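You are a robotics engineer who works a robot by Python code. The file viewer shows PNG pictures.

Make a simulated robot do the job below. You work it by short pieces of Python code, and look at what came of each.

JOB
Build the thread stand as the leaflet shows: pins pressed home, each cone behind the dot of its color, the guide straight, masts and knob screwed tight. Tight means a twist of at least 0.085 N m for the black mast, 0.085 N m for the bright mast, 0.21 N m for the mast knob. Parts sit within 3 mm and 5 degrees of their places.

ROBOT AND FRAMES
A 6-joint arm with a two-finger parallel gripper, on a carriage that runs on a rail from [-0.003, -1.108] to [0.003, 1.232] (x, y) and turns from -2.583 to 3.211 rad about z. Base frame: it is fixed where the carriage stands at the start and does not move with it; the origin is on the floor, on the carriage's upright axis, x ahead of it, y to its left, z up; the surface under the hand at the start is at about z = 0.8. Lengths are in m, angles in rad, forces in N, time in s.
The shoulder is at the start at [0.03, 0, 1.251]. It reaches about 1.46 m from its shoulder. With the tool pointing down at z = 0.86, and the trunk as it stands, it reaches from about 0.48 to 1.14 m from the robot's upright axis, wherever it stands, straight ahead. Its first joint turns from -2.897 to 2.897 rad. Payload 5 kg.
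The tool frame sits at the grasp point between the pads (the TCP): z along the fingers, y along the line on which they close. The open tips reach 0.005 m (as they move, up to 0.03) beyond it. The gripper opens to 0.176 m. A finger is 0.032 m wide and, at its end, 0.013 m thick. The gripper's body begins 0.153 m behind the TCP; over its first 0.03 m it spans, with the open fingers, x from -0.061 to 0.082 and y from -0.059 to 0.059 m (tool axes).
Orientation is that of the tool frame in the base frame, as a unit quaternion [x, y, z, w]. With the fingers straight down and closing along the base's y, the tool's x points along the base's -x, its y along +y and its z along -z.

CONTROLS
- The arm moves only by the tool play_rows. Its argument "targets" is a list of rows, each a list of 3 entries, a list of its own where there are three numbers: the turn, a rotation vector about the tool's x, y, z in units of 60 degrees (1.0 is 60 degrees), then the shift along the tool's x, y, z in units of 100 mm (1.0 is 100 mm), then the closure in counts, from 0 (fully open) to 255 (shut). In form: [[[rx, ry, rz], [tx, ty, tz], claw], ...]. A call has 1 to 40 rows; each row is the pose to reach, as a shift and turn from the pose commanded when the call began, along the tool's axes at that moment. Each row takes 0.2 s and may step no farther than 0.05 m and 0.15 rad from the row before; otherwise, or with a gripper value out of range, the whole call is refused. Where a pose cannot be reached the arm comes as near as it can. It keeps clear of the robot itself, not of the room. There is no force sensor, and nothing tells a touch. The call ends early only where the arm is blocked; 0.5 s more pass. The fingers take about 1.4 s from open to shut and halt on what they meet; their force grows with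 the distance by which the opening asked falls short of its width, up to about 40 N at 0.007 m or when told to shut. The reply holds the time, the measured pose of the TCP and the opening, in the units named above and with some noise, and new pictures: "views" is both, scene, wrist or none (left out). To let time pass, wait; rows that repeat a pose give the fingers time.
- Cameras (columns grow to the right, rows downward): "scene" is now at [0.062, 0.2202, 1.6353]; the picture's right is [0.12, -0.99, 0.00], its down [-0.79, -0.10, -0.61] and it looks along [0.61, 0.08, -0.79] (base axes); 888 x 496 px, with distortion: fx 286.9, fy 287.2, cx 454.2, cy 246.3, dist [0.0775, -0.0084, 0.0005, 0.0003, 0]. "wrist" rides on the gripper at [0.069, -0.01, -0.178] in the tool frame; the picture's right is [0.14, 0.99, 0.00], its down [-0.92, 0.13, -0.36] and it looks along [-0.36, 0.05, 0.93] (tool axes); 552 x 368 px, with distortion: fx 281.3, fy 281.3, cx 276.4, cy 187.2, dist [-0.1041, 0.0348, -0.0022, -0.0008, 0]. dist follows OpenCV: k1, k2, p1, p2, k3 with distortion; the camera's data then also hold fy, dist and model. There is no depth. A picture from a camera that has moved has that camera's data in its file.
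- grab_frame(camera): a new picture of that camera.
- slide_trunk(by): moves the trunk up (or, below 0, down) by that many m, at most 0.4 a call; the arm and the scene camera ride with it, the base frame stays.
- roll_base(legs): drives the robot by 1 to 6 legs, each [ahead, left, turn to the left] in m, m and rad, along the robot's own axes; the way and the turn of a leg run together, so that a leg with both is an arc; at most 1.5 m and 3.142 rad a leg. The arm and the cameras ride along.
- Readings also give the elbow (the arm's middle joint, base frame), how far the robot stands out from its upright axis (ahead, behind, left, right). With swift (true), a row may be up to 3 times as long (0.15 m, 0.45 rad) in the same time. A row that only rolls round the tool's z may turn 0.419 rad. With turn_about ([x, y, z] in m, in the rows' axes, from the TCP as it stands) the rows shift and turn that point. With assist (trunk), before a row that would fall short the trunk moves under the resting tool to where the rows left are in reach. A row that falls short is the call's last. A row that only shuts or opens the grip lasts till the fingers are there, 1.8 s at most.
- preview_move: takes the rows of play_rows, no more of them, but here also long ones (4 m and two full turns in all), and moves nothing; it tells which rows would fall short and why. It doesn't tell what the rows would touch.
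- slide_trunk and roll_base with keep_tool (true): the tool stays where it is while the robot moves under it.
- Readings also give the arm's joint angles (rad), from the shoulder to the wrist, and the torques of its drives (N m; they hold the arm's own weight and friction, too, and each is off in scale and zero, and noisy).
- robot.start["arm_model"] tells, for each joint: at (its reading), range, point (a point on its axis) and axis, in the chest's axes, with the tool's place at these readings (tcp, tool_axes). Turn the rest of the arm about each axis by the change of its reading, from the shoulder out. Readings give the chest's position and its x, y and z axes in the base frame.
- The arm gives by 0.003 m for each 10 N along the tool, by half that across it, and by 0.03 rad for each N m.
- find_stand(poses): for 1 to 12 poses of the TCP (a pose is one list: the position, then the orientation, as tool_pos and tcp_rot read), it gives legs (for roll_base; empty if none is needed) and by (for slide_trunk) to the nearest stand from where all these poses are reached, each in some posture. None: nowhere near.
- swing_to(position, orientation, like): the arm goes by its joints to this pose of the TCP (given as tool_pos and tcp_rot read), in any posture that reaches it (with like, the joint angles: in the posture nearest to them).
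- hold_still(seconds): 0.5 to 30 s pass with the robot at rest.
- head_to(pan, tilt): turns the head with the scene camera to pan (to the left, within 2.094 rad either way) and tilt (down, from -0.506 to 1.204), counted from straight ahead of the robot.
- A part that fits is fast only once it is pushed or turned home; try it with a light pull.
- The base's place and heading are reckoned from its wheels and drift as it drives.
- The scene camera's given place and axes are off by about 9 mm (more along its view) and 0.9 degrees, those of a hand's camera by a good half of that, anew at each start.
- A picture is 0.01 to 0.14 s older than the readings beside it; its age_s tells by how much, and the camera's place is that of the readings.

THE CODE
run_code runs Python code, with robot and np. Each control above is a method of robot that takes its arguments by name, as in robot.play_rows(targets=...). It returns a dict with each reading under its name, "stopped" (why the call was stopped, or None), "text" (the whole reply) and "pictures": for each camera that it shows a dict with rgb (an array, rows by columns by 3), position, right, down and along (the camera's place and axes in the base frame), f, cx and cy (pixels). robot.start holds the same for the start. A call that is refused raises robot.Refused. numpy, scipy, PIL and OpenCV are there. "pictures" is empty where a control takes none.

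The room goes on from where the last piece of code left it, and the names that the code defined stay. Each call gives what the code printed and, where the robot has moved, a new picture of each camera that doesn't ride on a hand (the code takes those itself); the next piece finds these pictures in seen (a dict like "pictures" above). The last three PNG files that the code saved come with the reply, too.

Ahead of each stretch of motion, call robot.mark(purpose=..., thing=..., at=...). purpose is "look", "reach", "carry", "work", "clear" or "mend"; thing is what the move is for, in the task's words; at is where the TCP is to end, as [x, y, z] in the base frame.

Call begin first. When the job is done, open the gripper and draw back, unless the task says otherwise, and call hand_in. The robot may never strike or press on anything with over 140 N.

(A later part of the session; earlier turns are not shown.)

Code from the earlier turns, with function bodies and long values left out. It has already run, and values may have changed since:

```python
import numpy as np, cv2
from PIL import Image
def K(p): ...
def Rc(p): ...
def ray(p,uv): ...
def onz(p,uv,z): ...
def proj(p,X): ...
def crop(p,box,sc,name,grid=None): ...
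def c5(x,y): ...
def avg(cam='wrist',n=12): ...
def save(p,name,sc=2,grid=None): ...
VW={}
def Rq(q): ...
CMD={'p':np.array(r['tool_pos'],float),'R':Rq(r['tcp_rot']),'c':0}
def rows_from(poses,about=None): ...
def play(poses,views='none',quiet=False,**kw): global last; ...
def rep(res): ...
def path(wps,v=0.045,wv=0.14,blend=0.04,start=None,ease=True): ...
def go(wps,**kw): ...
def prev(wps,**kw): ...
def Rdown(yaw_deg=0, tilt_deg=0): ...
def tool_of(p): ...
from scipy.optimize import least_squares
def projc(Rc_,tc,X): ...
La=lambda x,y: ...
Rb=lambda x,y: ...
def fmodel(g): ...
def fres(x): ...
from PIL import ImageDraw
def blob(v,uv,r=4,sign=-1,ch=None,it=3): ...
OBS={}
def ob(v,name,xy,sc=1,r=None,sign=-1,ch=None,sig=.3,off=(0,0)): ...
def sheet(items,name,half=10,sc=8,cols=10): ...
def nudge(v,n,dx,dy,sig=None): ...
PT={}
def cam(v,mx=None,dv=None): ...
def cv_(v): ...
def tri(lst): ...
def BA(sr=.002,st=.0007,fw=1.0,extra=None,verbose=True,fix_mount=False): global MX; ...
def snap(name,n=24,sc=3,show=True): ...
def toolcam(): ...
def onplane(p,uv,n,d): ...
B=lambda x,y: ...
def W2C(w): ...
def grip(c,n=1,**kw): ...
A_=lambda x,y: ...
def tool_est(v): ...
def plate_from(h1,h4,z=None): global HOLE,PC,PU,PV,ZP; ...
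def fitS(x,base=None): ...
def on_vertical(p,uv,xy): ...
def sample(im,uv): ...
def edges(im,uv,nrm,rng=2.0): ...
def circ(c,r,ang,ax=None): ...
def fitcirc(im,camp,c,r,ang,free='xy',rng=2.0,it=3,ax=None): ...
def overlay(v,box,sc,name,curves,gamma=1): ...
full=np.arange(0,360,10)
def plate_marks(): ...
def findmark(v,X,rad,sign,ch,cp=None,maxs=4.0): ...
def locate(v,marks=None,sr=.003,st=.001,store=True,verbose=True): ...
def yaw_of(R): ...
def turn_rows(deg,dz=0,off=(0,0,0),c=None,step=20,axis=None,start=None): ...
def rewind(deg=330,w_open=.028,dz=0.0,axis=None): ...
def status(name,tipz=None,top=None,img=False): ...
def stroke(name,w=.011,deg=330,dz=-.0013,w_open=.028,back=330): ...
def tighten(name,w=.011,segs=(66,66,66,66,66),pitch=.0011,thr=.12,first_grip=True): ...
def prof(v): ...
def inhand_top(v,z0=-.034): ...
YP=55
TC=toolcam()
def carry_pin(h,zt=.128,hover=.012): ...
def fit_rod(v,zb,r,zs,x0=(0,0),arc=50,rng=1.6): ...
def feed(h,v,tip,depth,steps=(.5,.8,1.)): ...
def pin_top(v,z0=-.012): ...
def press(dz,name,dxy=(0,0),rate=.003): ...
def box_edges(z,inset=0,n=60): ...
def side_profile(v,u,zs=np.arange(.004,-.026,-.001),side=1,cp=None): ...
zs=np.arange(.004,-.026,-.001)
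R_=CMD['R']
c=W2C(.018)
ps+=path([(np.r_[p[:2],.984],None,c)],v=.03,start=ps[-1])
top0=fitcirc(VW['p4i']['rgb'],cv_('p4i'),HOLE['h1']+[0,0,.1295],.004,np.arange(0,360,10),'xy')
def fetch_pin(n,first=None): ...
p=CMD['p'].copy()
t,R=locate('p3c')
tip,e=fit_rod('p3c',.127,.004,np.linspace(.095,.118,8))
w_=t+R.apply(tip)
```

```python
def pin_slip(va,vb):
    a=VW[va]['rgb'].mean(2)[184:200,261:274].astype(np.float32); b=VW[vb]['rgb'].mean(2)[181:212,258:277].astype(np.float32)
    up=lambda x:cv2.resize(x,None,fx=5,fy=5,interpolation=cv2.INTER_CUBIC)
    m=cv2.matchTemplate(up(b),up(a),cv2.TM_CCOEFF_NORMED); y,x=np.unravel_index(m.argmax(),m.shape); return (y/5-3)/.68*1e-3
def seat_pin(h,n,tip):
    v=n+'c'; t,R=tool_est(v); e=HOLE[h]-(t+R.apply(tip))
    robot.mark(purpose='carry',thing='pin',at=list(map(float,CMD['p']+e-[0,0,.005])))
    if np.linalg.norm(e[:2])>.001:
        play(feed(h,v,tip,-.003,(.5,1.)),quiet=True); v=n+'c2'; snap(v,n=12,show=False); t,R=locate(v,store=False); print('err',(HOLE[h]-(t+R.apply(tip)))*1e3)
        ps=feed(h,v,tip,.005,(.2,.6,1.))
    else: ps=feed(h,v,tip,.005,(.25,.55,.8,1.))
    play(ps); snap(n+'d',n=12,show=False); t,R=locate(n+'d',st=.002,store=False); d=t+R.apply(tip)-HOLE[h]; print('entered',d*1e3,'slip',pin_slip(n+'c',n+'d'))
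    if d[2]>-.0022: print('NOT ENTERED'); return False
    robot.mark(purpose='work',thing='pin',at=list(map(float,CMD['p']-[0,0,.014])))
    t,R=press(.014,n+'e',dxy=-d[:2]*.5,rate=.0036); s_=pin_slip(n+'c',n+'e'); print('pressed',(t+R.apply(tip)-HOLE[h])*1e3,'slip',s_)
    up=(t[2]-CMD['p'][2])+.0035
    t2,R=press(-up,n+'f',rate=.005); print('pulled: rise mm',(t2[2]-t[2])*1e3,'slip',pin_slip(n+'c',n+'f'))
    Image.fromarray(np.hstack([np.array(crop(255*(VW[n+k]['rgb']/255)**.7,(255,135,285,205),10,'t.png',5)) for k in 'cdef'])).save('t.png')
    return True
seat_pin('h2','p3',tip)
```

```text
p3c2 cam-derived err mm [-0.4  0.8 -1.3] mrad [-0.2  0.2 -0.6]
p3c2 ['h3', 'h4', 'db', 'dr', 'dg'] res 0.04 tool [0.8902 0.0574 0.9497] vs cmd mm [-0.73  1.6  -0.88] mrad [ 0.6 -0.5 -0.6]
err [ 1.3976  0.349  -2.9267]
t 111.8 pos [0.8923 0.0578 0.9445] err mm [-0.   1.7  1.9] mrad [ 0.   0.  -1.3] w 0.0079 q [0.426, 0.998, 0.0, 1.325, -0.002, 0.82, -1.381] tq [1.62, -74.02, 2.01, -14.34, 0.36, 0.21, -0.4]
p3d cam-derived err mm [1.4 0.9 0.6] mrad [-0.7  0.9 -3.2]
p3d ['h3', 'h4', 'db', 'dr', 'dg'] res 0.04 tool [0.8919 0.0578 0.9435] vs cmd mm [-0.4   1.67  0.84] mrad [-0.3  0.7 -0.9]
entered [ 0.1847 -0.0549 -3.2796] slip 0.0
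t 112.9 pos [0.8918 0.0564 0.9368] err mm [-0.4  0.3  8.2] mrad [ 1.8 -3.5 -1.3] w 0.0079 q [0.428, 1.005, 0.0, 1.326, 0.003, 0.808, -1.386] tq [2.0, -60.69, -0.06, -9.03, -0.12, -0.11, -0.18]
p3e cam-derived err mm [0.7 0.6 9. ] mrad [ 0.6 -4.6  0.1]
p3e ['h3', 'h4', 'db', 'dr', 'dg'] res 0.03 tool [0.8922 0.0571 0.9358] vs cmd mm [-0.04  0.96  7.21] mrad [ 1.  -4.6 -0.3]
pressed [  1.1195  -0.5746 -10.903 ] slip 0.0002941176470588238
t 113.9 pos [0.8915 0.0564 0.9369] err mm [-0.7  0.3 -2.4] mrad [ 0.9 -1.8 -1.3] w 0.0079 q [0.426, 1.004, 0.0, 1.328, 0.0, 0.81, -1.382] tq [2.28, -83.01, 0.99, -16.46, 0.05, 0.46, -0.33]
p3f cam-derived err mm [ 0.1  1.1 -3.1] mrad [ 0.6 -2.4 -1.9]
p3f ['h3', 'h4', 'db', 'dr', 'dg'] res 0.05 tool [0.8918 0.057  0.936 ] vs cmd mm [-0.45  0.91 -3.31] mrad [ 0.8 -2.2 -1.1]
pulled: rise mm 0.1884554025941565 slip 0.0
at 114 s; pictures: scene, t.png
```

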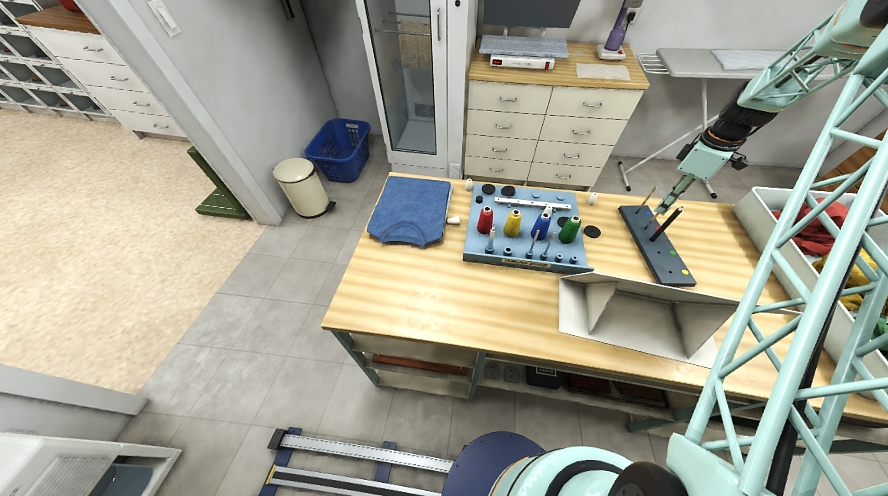

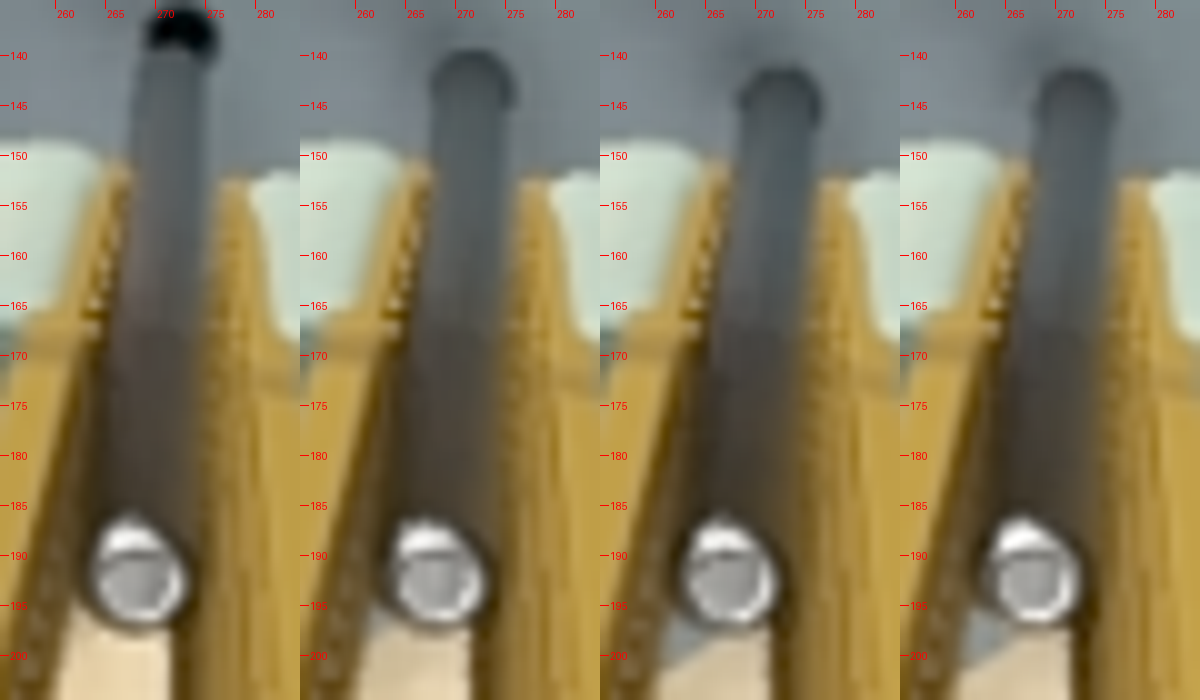

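```python
def release_up(thing,w,z,v=.04):
    p=CMD['p'].copy(); c=W2C(w)
    robot.mark(purpose='clear',thing=thing,at=[float(p[0]),float(p[1]),float(z)])
    play([(p,CMD['R'],c)],quiet=True); return [(np.r_[p[:2],z],None,c)]
def next_pin(n,h):
    fetch_pin(n,release_up('pin',.02,1.035))
    assert .007<last['gripper_width']<.0095
    carry_pin(h); snap(n+'c',sc=2); t,R=locate(n+'c')
    tip,e=fit_rod(n+'c',.1265,.004,np.linspace(.095,.118,8)); w_=t+R.apply(tip); print(tip,e,'err mm',(HOLE[h]-w_)*1e3)
    overlay(n+'c',(250,125,295,205),10,'a.png',[proj(TC,circ(tip,.004,full)),proj(cv_(n+'c'),circ(HOLE[h],.004,full)),proj(TC,circ([0,0,-.012],.003,full))],.7)
    return tip
BIAS=np.array([-.0005,.0011,-.0006])
tip=next_pin('p2','h3')
```

```text
t 119.0 pos [0.706  0.4309 0.9373] err mm [-1.2  1.1 -0.7] mrad [-4.5 -0.1 -2.2] w 0.0081 q [0.023, 0.745, 0.0, 2.049, -0.01, 0.346, -0.967] tq [2.2, -58.37, 0.47, -7.78, 0.18, 0.42, -0.24]
t 122.1 pos [0.782  0.0378 0.9614] err mm [-2.1 -1.8  1.1] mrad [-6.2 -1.  -2.2] w 0.0081 q [0.496, 0.871, 0.0, 1.604, -0.005, 0.663, -1.447] tq [0.85, -68.75, 0.22, -12.66, 0.22, 0.47, -0.46]
p2c cam-derived err mm [-1.1  0.   0.9] mrad [-4.3 -4.1 -1.4]
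p2c ['h4', 'db', 'dr', 'dg', 'dy'] res 0.05 tool [0.7825 0.0399 0.9603] vs cmd mm [-1.59  0.31 -0.05] mrad [-3.5 -3.7 -2.1]
[0.0019 0.0002 0.1265] 0.1 err mm [  1.8694   2.6527 -14.0475]
at 122 s; pictures: scene, w.png, a.png
```

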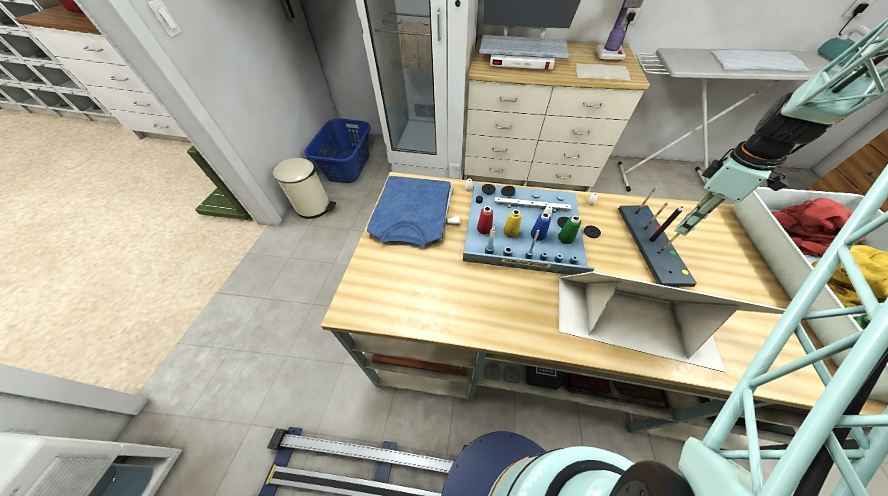

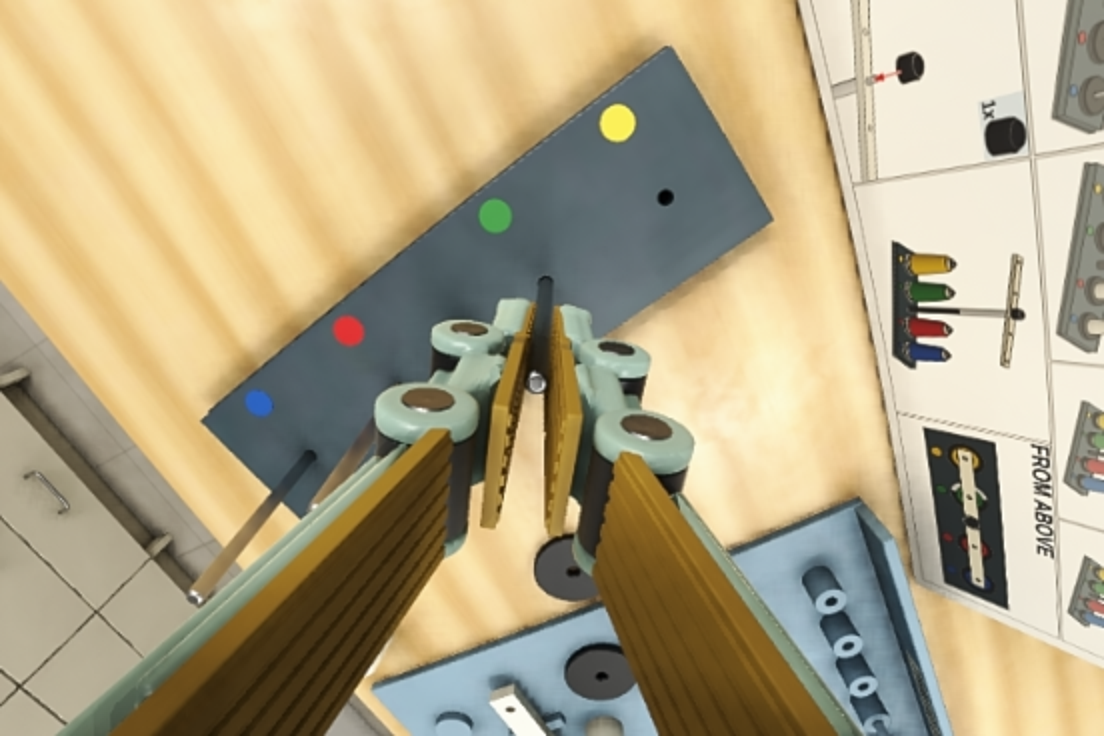

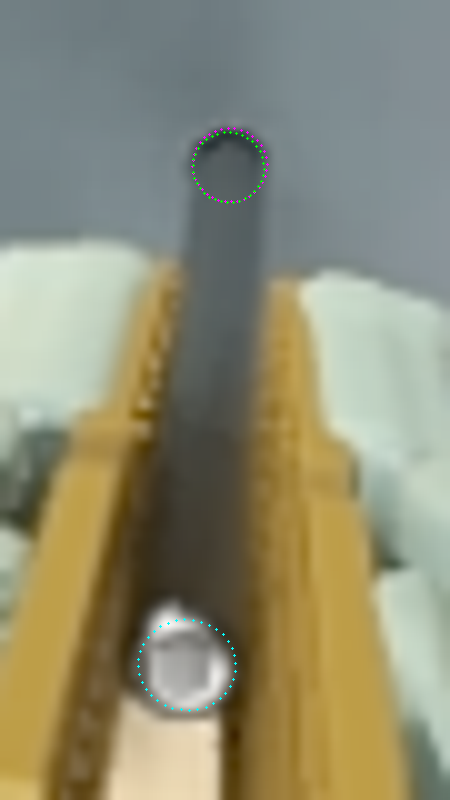

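```python
xs=np.arange(.009,-.001,-.0005)
for v in['p4c','p3c','p2c']:
    print(v,[int(sample(VW[v]['rgb'],proj(TC,[[x,y,.127] for y in(-.001,0,.001)])).mean()) for x in xs])
print(np.round(xs*1e3,1))
p=avg(n=60); crop(255*(p['rgb']/255)**.6,(262,130,284,152),30,'a.png',5)
print(onplane(TC,(250+183/10-.5,125+665/10-.5),[0,0,1],-.012))
```

```text
p4c [92, 87, 72, 51, 31, 16, 5, 2, 2, 11, 21, 36, 52, 56, 56, 56, 57, 57, 58, 59]
p3c [71, 52, 33, 14, 4, 2, 0, 1, 2, 8, 17, 31, 46, 51, 52, 53, 54, 55, 56, 57]
p2c [89, 89, 89, 90, 90, 90, 81, 54, 32, 36, 41, 47, 53, 56, 57, 58, 58, 59, 60, 60]
[ 9.   8.5  8.   7.5  7.   6.5  6.   5.5  5.   4.5  4.   3.5  3.   2.5  2.   1.5  1.   0.5 -0.  -0.5]
[-0.     -0.0003 -0.012 ]
at 122 s; pictures: a.png
```

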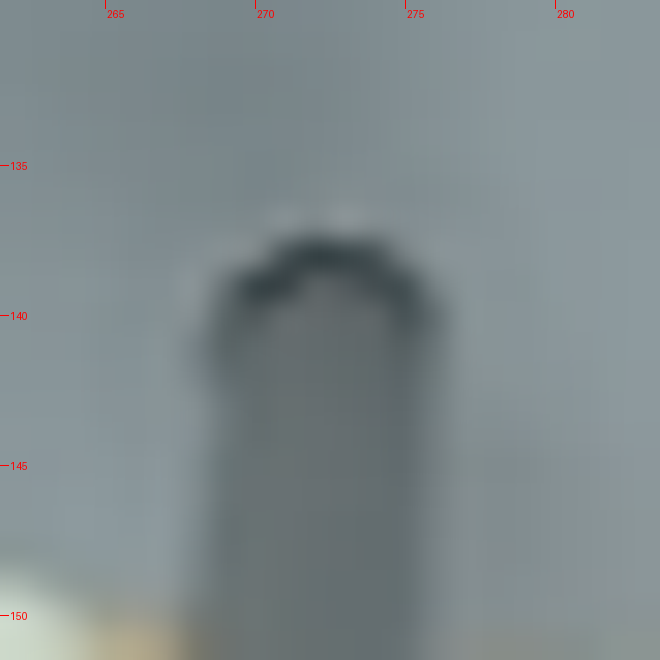

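```python
tip=np.array([.0009,.0002,.1268])
seat_pin('h3','p2',tip)
```

```text
p2c2 cam-derived err mm [-0.1  0.2  0.3] mrad [-3.3 -2.2 -3.1]
p2c2 ['h4', 'db', 'dr', 'dg', 'dy'] res 0.05 tool [0.7844 0.0418 0.9495] vs cmd mm [-0.99  0.29 -0.06] mrad [-3.  -2.5 -2.3]
err [-0.442  -0.0461 -2.9986]
t 123.9 pos [0.7845 0.0419 0.9436] err mm [-0.4  0.5  2. ] mrad [-3.6  2.6 -2.2] w 0.0081 q [0.492, 0.892, 0.0, 1.602, -0.007, 0.648, -1.442] tq [2.64, -68.28, 0.34, -11.23, 0.53, 0.24, -0.41]
p2d cam-derived err mm [-0.1 -0.2 -0. ] mrad [-3.8 -0.6 -4. ]
p2d ['h4', 'db', 'dr', 'dg', 'dy'] res 0.04 tool [0.7843 0.0422 0.9428] vs cmd mm [-0.58  0.79  1.23] mrad [-3.4 -1.5 -2.7]
entered [ 0.2879  0.4463 -3.7168] slip 0.0008823529411764707
t 124.8 pos [0.7841 0.0422 0.9376] err mm [-0.7  1.  10. ] mrad [-4.5 -0.1 -2.2] w 0.0081 q [0.494, 0.901, 0.0, 1.6, -0.005, 0.639, -1.443] tq [1.57, -52.17, 1.09, -6.75, 0.27, 0.14, -0.3]
p2e cam-derived err mm [-0.3  0.3 10. ] mrad [-4.2 -1.8 -2.8]
p2e ['h4', 'db', 'dr', 'dg', 'dy'] res 0.04 tool [0.7844 0.042  0.9364] vs cmd mm [-0.41  0.79  8.81] mrad [-3.9 -2.5 -2.5]
pressed [  0.4298   0.151  -10.1306] slip 0.0008823529411764707
t 125.6 pos [0.7838 0.0423 0.9377] err mm [-1.   1.1 -2.2] mrad [-5.4  1.7 -2.2] w 0.0081 q [0.494, 0.897, 0.0, 1.606, -0.005, 0.637, -1.443] tq [3.28, -77.86, 1.02, -13.72, 0.32, 0.64, -0.23]
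p2f cam-derived err mm [-0.6  0.3 -2.2] mrad [-4.2 -1.6 -2.6]
p2f ['h4', 'db', 'dr', 'dg', 'dy'] res 0.05 tool [0.7841 0.042  0.9365] vs cmd mm [-0.72  0.82 -3.42] mrad [-3.9 -2.4 -2.5]
pulled: rise mm 0.07844136481860442 slip 0.0008823529411764707
at 126 s; pictures: scene, t.png
```

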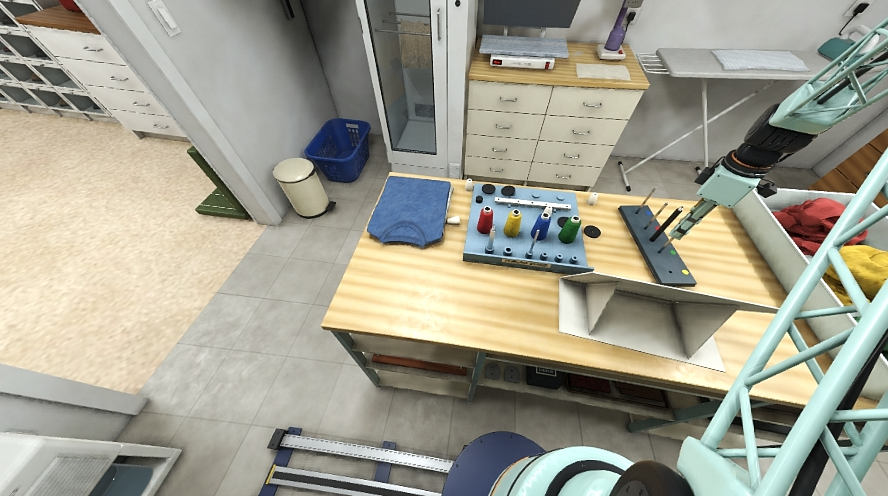

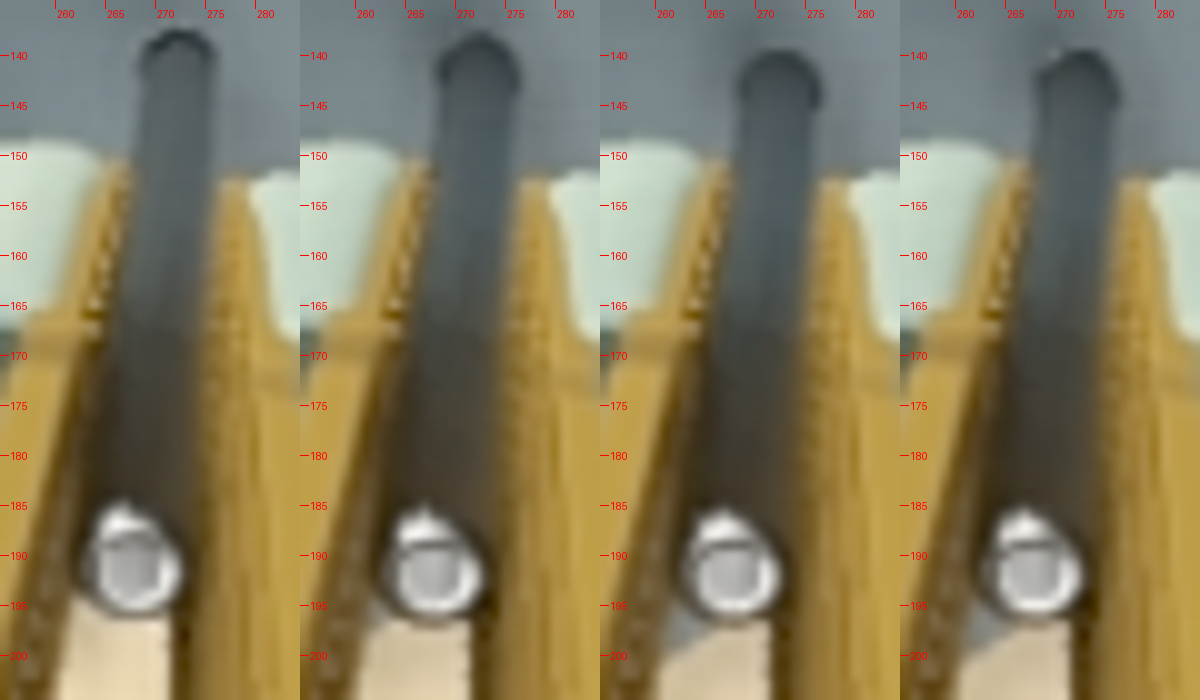

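```python
carry_pin.__defaults__=(.128,.016)
BIAS=np.array([-.0008,.0007,-.0004])
tip=next_pin('p1','h4')
print([int(sample(VW['p1c']['rgb'],proj(TC,[[x,y,.127] for y in(-.001,0,.001)])).mean()) for x in xs])
```

```text
t 131.0 pos [0.7068 0.48   0.9372] err mm [-0.8  0.4 -0.8] mrad [-0.9  1.8  0.5] w 0.0079 q [-0.049, 0.747, 0.0, 2.046, -0.002, 0.353, -0.906] tq [1.83, -58.82, 1.34, -7.75, 0.16, 0.14, -0.21]
t 134.3 pos [0.7044 0.0282 0.9644] err mm [-0.9  0.5  0.3] mrad [-0.9  1.8  0.5] w 0.0079 q [0.557, 0.805, 0.0, 1.765, -0.002, 0.574, -1.511] tq [1.83, -65.69, 1.19, -12.29, 0.29, 0.49, -0.48]
p1c cam-derived err mm [-1.1 -0.4  0.1] mrad [ 0.4  1.6 -1.4]
p1c ['db', 'dr', 'dg', 'dy'] res 0.05 tool [0.7039 0.0283 0.9645] vs cmd mm [-1.44  0.67  0.31] mrad [1.7 1.1 0.1]
[0.     0.0001 0.1265] 0.07 err mm [  0.8644  -0.2244 -18.2068]
[98, 97, 85, 66, 45, 25, 9, 4, 3, 12, 23, 39, 56, 61, 62, 62, 63, 63, 64, 65]
at 134 s; pictures: scene, w.png, a.png
```

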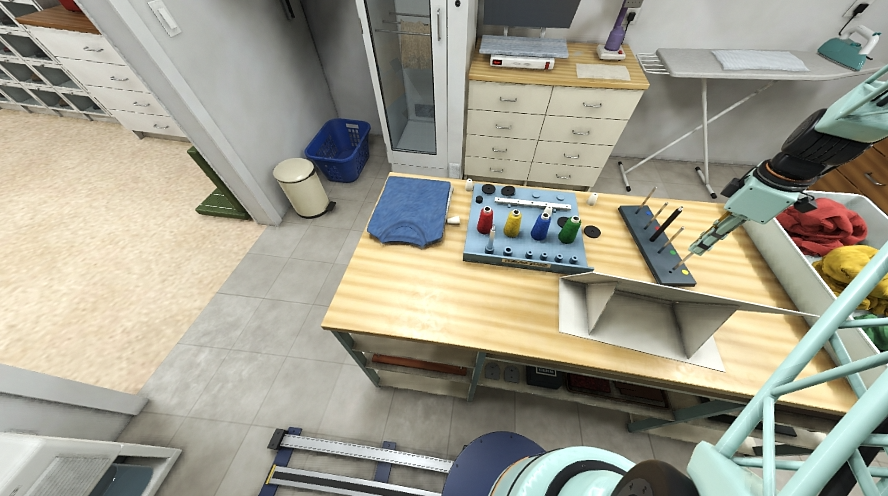

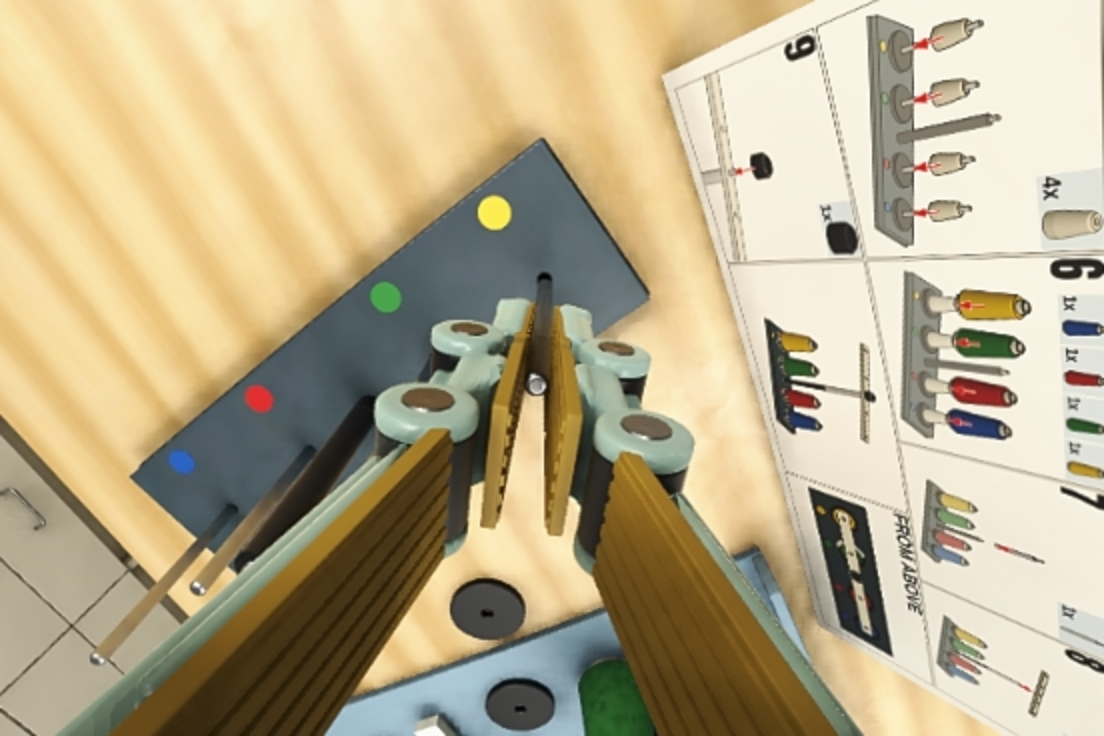

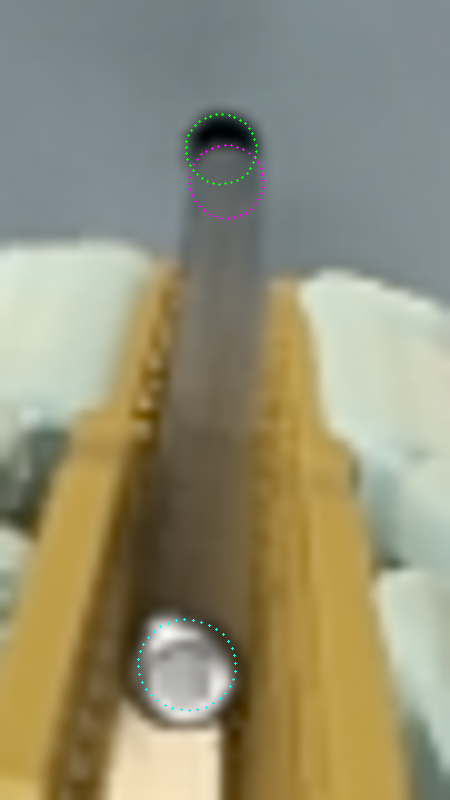

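```python
seat_pin('h4','p1',tip)
crop(VW['bk0'],(0,70,110,235),8,'a.png',10)
crop(VW['p1c'],(400,0,552,130),8,'b.png')
```

```text
t 135.4 pos [0.7051 0.028  0.943 ] err mm [-1.1  0.6  2.1] mrad [0.9 2.7 0.5] w 0.0079 q [0.555, 0.834, 0.0, 1.761, -0.003, 0.552, -1.51] tq [1.55, -62.74, 1.34, -9.4, 0.19, 0.13, -0.24]
p1d cam-derived err mm [-0.7 -0.2  1.8] mrad [ 2.5  3.2 -2.1]
p1d ['db', 'dr', 'dg', 'dy'] res 0.02 tool [0.7054 0.0278 0.9425] vs cmd mm [-0.81  0.4   1.55] mrad [ 2.7  3.1 -0.7]
entered [ 0.3814 -0.1464 -3.7544] slip 0.0002941176470588238
t 136.4 pos [0.7065 0.0271 0.938 ] err mm [ 0.5 -0.4 11.1] mrad [-1.8  3.5 -4. ] w 0.0079 q [0.553, 0.843, 0.0, 1.761, -0.007, 0.541, -1.503] tq [1.41, -48.24, 0.24, -4.89, 0.16, 0.01, -0.35]
p1e cam-derived err mm [-0.3  0.2 10.3] mrad [-1.2  3.1 -3. ]
p1e ['db', 'dr', 'dg', 'dy'] res 0.05 tool [0.7059 0.0284 0.9365] vs cmd mm [-0.13  0.88  9.61] mrad [-0.9  2.6 -1.8]
pressed [ 0.9406 -0.0401 -9.6978] slip 0.0005882352941176469
t 137.1 pos [0.7045 0.0278 0.9374] err mm [-1.5  0.3 -2.6] mrad [-1.8  3.5  0.5] w 0.0079 q [0.557, 0.84, 0.0, 1.765, -0.002, 0.539, -1.511] tq [0.97, -73.27, 0.63, -12.26, -0.05, 0.44, -0.39]
p1f cam-derived err mm [-0.4  0.9 -3.6] mrad [ 1.8  1.1 -0.8]
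p1f ['db', 'dr', 'dg', 'dy'] res 0.04 tool [0.7051 0.0282 0.9364] vs cmd mm [-0.86  0.66 -3.67] mrad [ 1.9  0.3 -0.6]
pulled: rise mm -0.17257769641021437 slip 0.0005882352941176469
at 137 s; pictures: scene, t.png, a.png, b.png
```

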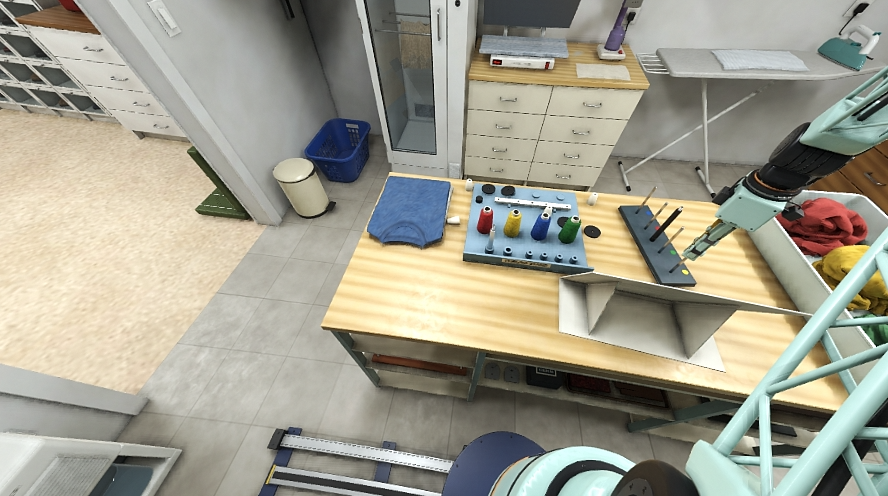

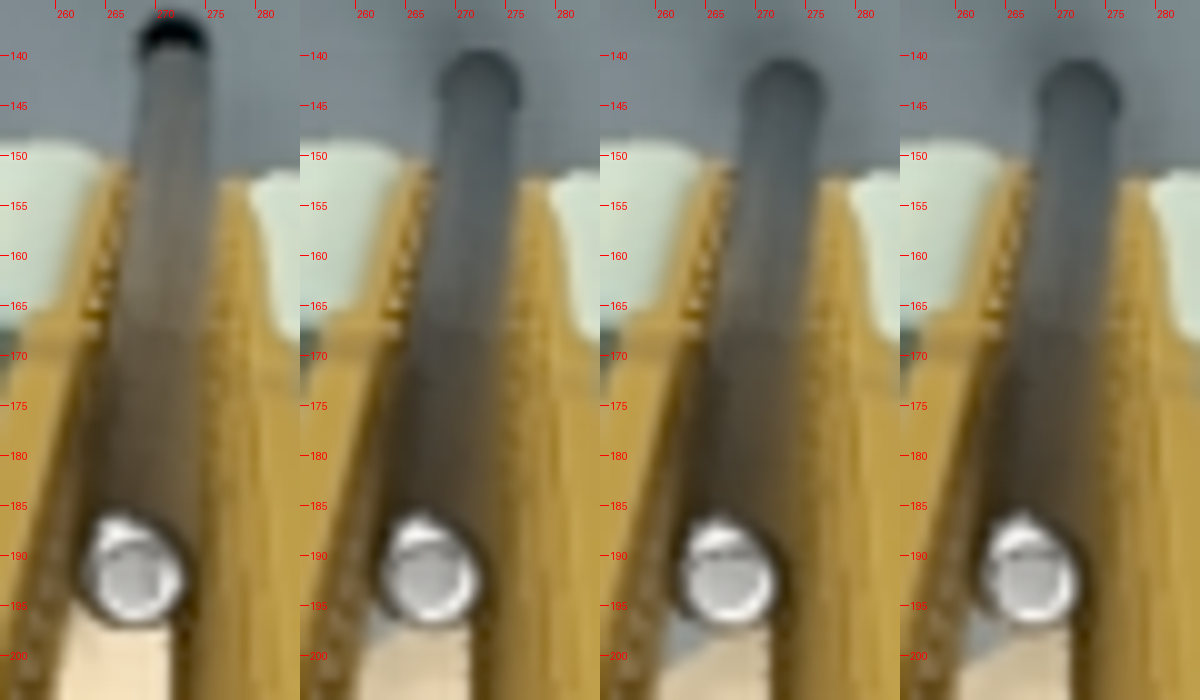

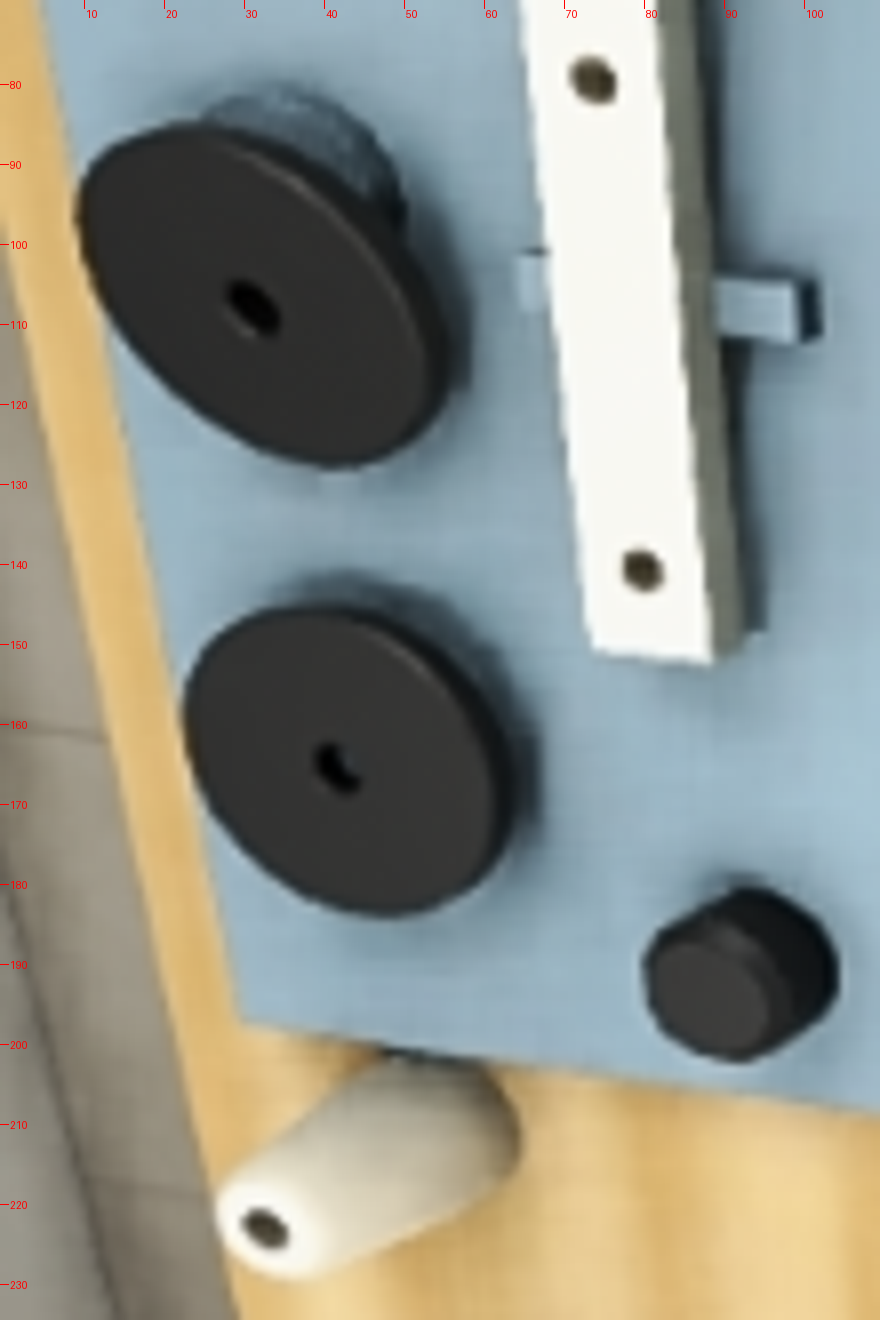

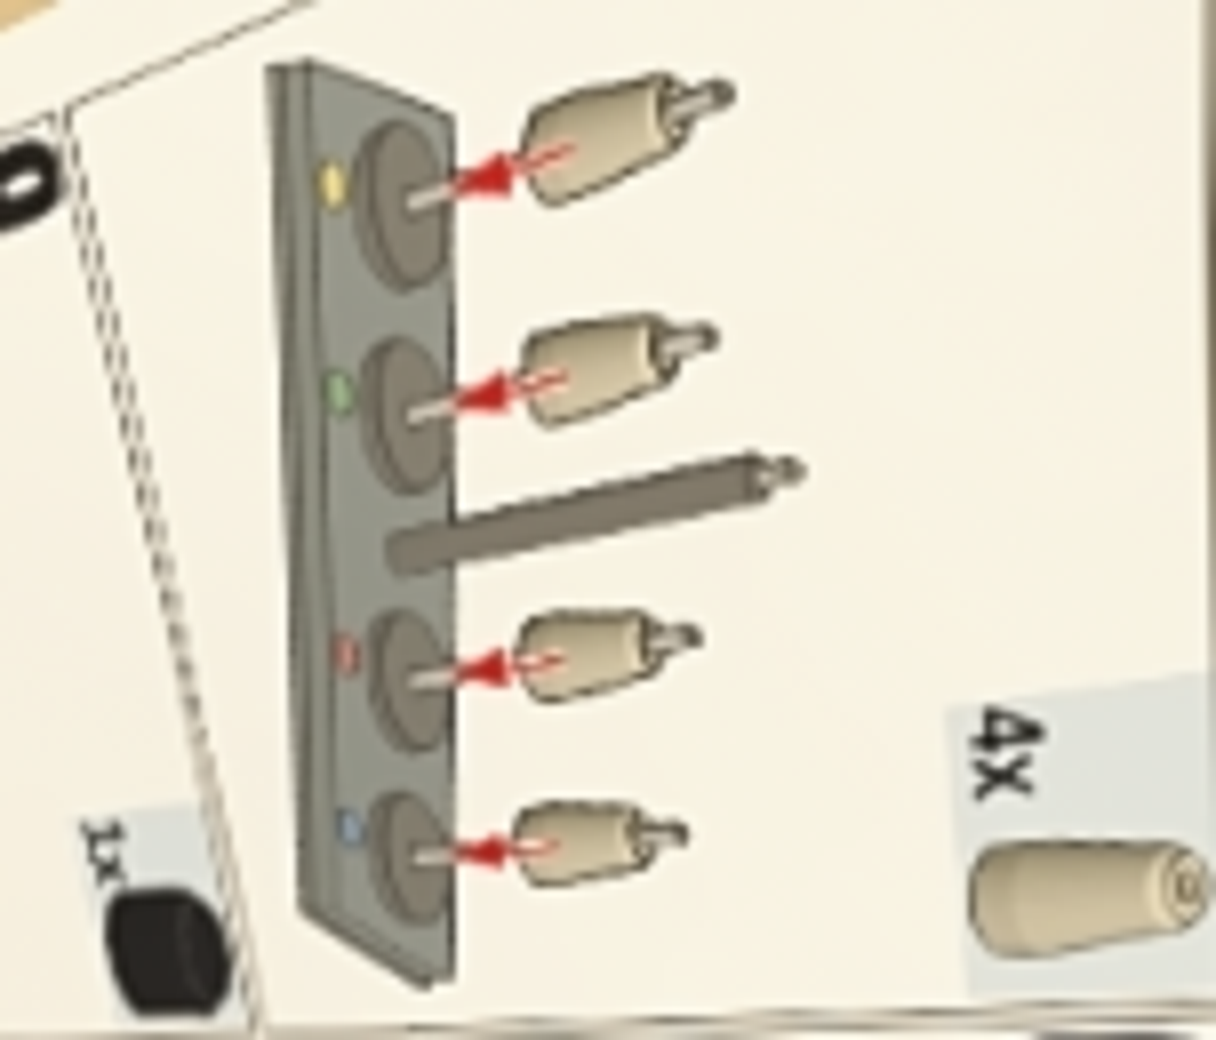

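```python
from scipy.spatial import ConvexHull
def axis_of(a,b): 
    v=np.array([a,b,1.]); return v/np.linalg.norm(v)
def basis(ax):
    u=np.cross(ax,[0,1,0]) if abs(ax[1])<.9 else np.cross(ax,[0,0,1]); u/=np.linalg.norm(u); return u,np.cross(ax,u)
def body_pts(c,ax,prof,idx=None,n=72):
    u,v=basis(ax); a=np.arange(n)*2*np.pi/n; ring=np.cos(a)[:,None]*u+np.sin(a)[:,None]*v
    return np.concatenate([c+ax*z+ring*r for r,z in prof])
def outline(cp,P,step=1.5):
    uv=projc(Rc(cp),np.array(cp['position']),P) if abs(cp['f']-281.3)<.01 else proj(cp,P)
    h=ConvexHull(uv).vertices; A=[];Bv=[];F=[]
    for i in range(len(h)):
        a,b=h[i],h[(i+1)%len(h)]; L=np.linalg.norm(uv[b]-uv[a]); k=max(1,int(L/step))
        for j in range(k): A.append(a);Bv.append(b);F.append((j+.5)/k)
    A,Bv,F=np.array(A),np.array(Bv),np.array(F)[:,None]; t=uv[Bv]-uv[A]; t/=np.linalg.norm(t,axis=1,keepdims=True)+1e-12
    return A,Bv,F,uv[A]*(1-F)+uv[Bv]*F,np.c_[t[:,1],-t[:,0]]
def fitbody(model,x0,views,rngs=(4,2.5,1.5,1.3),prior=None,gmin=12,mask=None,verbose=True):
    """model(x)->3D points whose hull is the outline; views: list of (image, camera)"""
    x=np.array(x0,float)
    for rng in rngs:
        D=[]
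        for vi,(im,cp) in enumerate(views):
            A,Bv,F,uv,nr=outline(cp,model(x)); ok=(uv[:,0]>3)&(uv[:,0]<im.shape[1]-4)&(uv[:,1]>3)&(uv[:,1]<im.shape[0]-4)
            if mask: ok&=mask(vi,uv)
            if ok.sum()<3: continue
            A,Bv,F,uv,nr=A[ok],Bv[ok],F[ok],uv[ok],nr[ok]; e,G=edges(im,uv,nr,rng); k=G>gmin
            D.append((cp,Rc(cp),A[k],Bv[k],F[k],e[k],nr[k]))
        def f(x):
            P=model(x); out=[]
            for cp,R,A,Bv,F,e,nr in D:
                X=P[A]*(1-F)+P[Bv]*F; uv=projc(R,np.array(cp['position']),X) if abs(cp['f']-281.3)<.01 else proj(cp,X).reshape(-1,2)
                out.append(((uv-e)*nr).sum(1))
            if prior: out.append(prior(x))
            return np.concatenate(out)
        s_=least_squares(f,x,x_scale=1e-3,loss='cauchy',f_scale=.4); x=s_.x
    if verbose: print('fit',np.round(x,4),'med res',round(float(np.median(np.abs(s_.fun))),2),'n',len(s_.fun))
    return x
def WV(*names): return [(VW[n]['rgb'],cv_(n)) for n in names]
def show_fit(model,x,names,name='a.png',half=36,sc=5,gamma=.7,cams=None):
    tiles=[]
    for i,n in enumerate(names):
        cp=cams[i] if cams else cv_(n); uv=outline(cp,model(x),2)[3]; c=uv.mean(0).round().astype(int)
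        im=np.pad(VW[n]['rgb'],((200,200),(200,200),(0,0)))
        I=crop(255*(im/255)**gamma,(c[0]-half+200,c[1]-half+200,c[0]+half+200,c[1]+half+200),sc,'/tmp/t.png'); d=ImageDraw.Draw(I)
        for u in uv: X,Y=(u[0]-c[0]+half+.5)*sc,(u[1]-c[1]+half+.5)*sc; d.ellipse([X-.8,Y-.8,X+.8,Y+.8],fill=(255,0,255))
        d.text((2,2),n,fill=(255,0,0)); tiles.append(np.array(I))
    if name: Image.fromarray(np.hstack(tiles)).save(name)
    return np.hstack(tiles)
for v in['bk6','bk7']: locate(v,store=False)
m=lambda x:body_pts(x[:3],np.array([0,0,1.]),[(x[3],0),(x[3],-x[4])])
vs=['roll','bk2','bk6','bk7','p4a','p4c','p1c']
d1=fitbody(m,[.857,.240,.806,.028,.006],WV(*vs)); a=show_fit(m,d1,vs,None,sc=3)
vs2=['roll','bk2','bk7','tray','p4c','p1c','p2c']
d2=fitbody(m,[.886,.333,.810,.028,.006],WV(*vs2)); b=show_fit(m,d2,vs2,None,sc=3)
Image.fromarray(np.vstack([a,b])).save('a.png')
```

```text
bk6 ['h3', 'h4', 'dg', 'dy'] res 0.06 tool [0.8381 0.0496 0.9587] vs cmd mm [-0.26  0.9   2.47] mrad [-4.2  0.5  4. ]
bk7 ['h1', 'h2', 'dr'] res 0.06 tool [0.8379 0.0492 0.9579] vs cmd mm [-1.08  1.46  2.19] mrad [-1.2  1.7  1.3]
fit [0.865  0.2404 0.8058 0.0294 0.0058] med res 0.11 n 519
fit [0.8892 0.3391 0.8149 0.0293 0.0062] med res 0.12 n 481
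at 137 s; pictures: t.png, a.png
```

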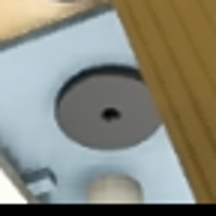

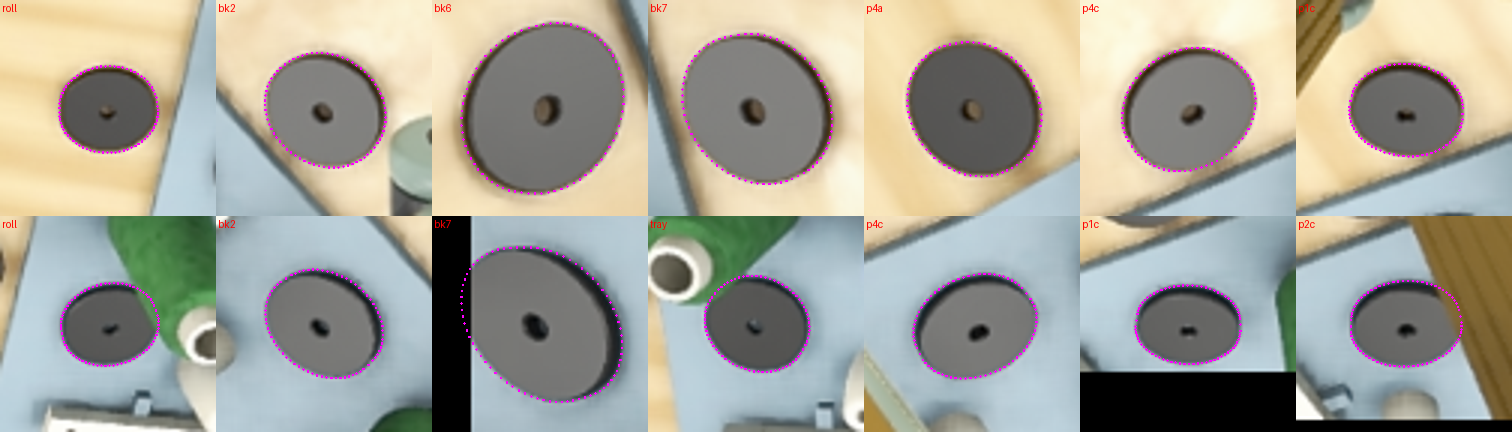

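```python
RD=.0294
mt=lambda x:body_pts(x[:3],axis_of(x[3]*10,x[4]*10),[(RD,0),(RD,-.006)])
vs=['roll','tray','bk0','p4a']
print(tri([('tray',np.array((922,890))/3-.5),('bk0',np.array((95,324))/3-.5)]),tri([('tray',np.array((1050,890))/3-.5),('bk0',np.array((126,496))/3-.5)]))
d3=fitbody(mt,[1.037,.556,.820,.02,.02],WV(*vs)); a=show_fit(mt,d3,vs,None,sc=4)
d4=fitbody(mt,[1.035,.644,.82,0,0],WV(*vs)); b=show_fit(mt,d4,vs,None,sc=4)
Image.fromarray(np.vstack([a,b])).save('a.png')
# holder: top centre, height, radii
mh=lambda x:body_pts(x[:3],np.array([0,0,1.]),[(x[3]-.003,0),(x[3],-.004),(x[4],-x[5]+.008),(x[4],-x[5])])
vs=['roll','tray','bk2','bk6','p4a','p3c']
i1=fitbody(mh,list(PT['ins1'])+[.012,.016,.046],WV(*vs),gmin=6); a=show_fit(mh,i1,vs,None,sc=4,half=32,gamma=1.5)
vs=['roll','tray','bk2','p4c']
i2=fitbody(mh,list(PT['ins2'])+[.012,.016,.046],WV(*vs),gmin=6); b=show_fit(mh,i2,vs,None,sc=4,half=32,gamma=1.5)
vs=['tray','bk0']
i3=fitbody(mh,list(PT['ins3'])+[.012,.016,.046],WV(*vs),gmin=6); c_=show_fit(mh,i3,vs,None,sc=4,half=32,gamma=1.5)
Image.fromarray(np.vstack([a,np.hstack([b,c_])])).save('b.png')
print(PT['ins1'],PT['ins2'],PT['ins3'],PT['post1'],PT['post2'])
```

```text
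[1.0564 0.5677 0.7974] [1.0518 0.6527 0.8008]
fit [ 1.0334  0.5615  0.819  -0.0112  0.0138] med res 0.44 n 287
fit [ 1.0312  0.6429  0.8199 -0.0136 -0.0161] med res 0.44 n 265
fit [1.0297 0.2215 0.8408 0.0131 0.0163 0.0413] med res 0.28 n 583
fit [0.9184 0.4079 0.8503 0.0132 0.0167 0.0417] med res 0.34 n 369
fit [1.0458 0.7312 0.839  0.013  0.0168 0.0419] med res 0.21 n 193
[1.0301 0.2213 0.8457] [0.9186 0.4078 0.8548] [1.0457 0.7309 0.8443] [1.032  0.3447 0.815 ] [1.0316 0.4445 0.8155]
at 137 s; pictures: a.png, t.png, b.png
```

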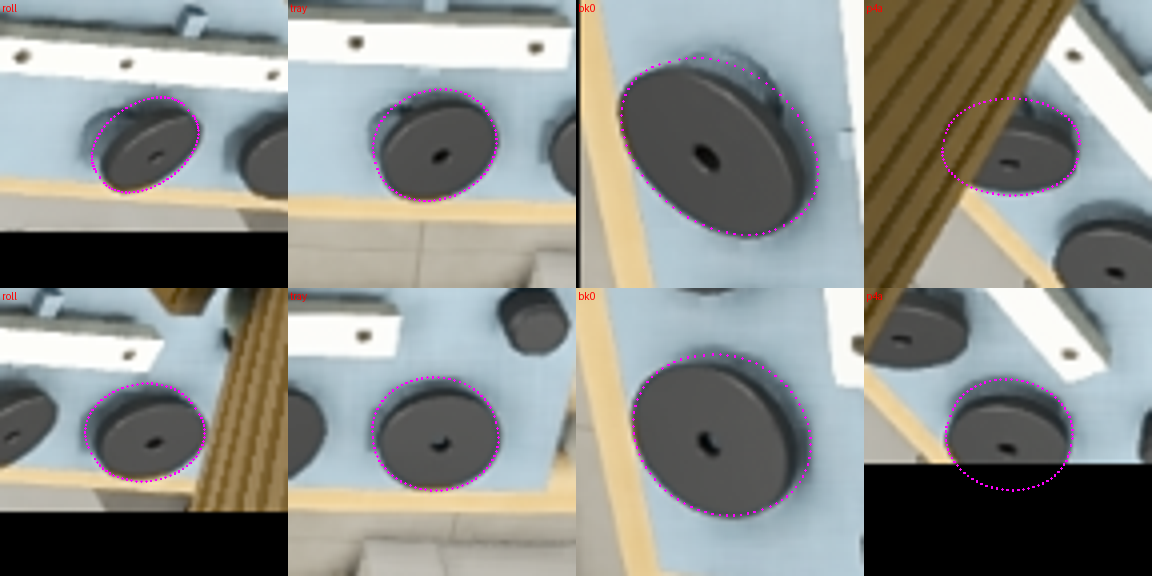

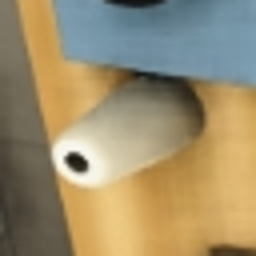

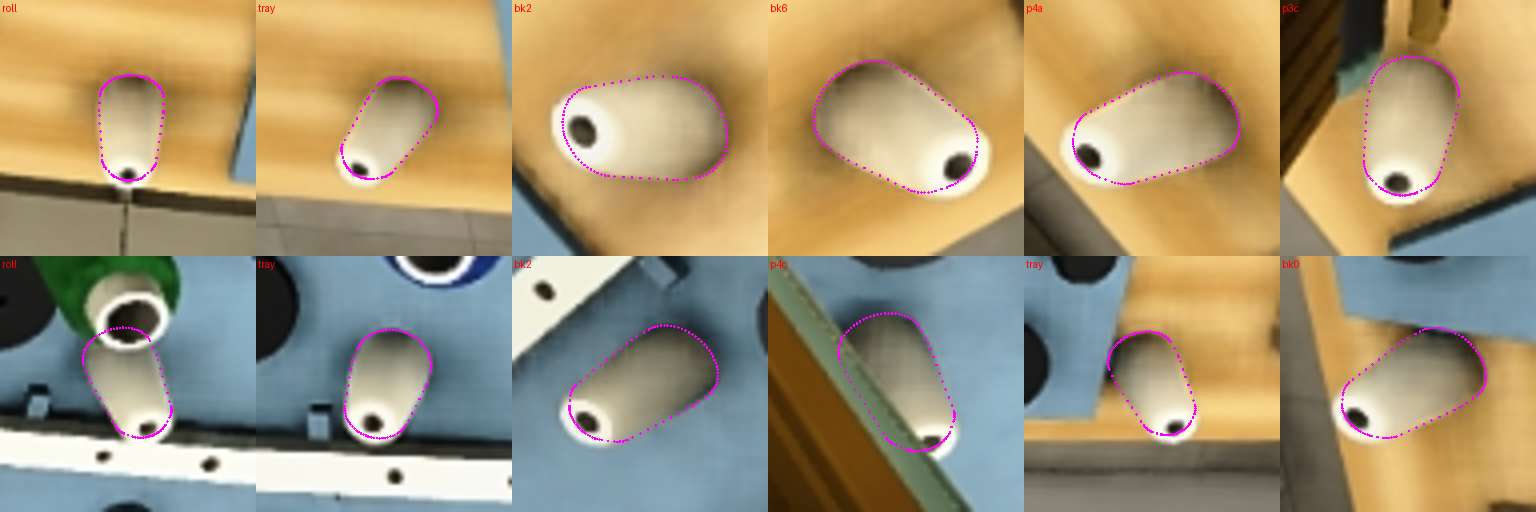

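```python
first=release_up('pin',.02,1.02)
tg=np.r_[d1[:2],.865]-BIAS; c=W2C(.076)
robot.mark(purpose='reach',thing='disc',at=list(map(float,tg)))
go(first+[([.84,.215,1.0],Rdown(88),c),(np.r_[tg[:2],.92],Rdown(90),c),(tg,None,c)],blend=.035)
snap('d1a')
```

```text
t 141.2 pos [0.864  0.2389 0.8665] err mm [-1.8 -0.8  1.1] mrad [-2.8  0.   2.8] w 0.0752 q [0.243, 0.988, 0.0, 1.587, -0.003, 0.567, -1.812] tq [1.67, -72.33, 1.18, -11.88, 0.24, 0.52, -0.33]
d1a cam-derived err mm [-1.8  0.   0.4] mrad [-1.4 -1.3  4. ]
at 141 s; pictures: scene, w.png
```

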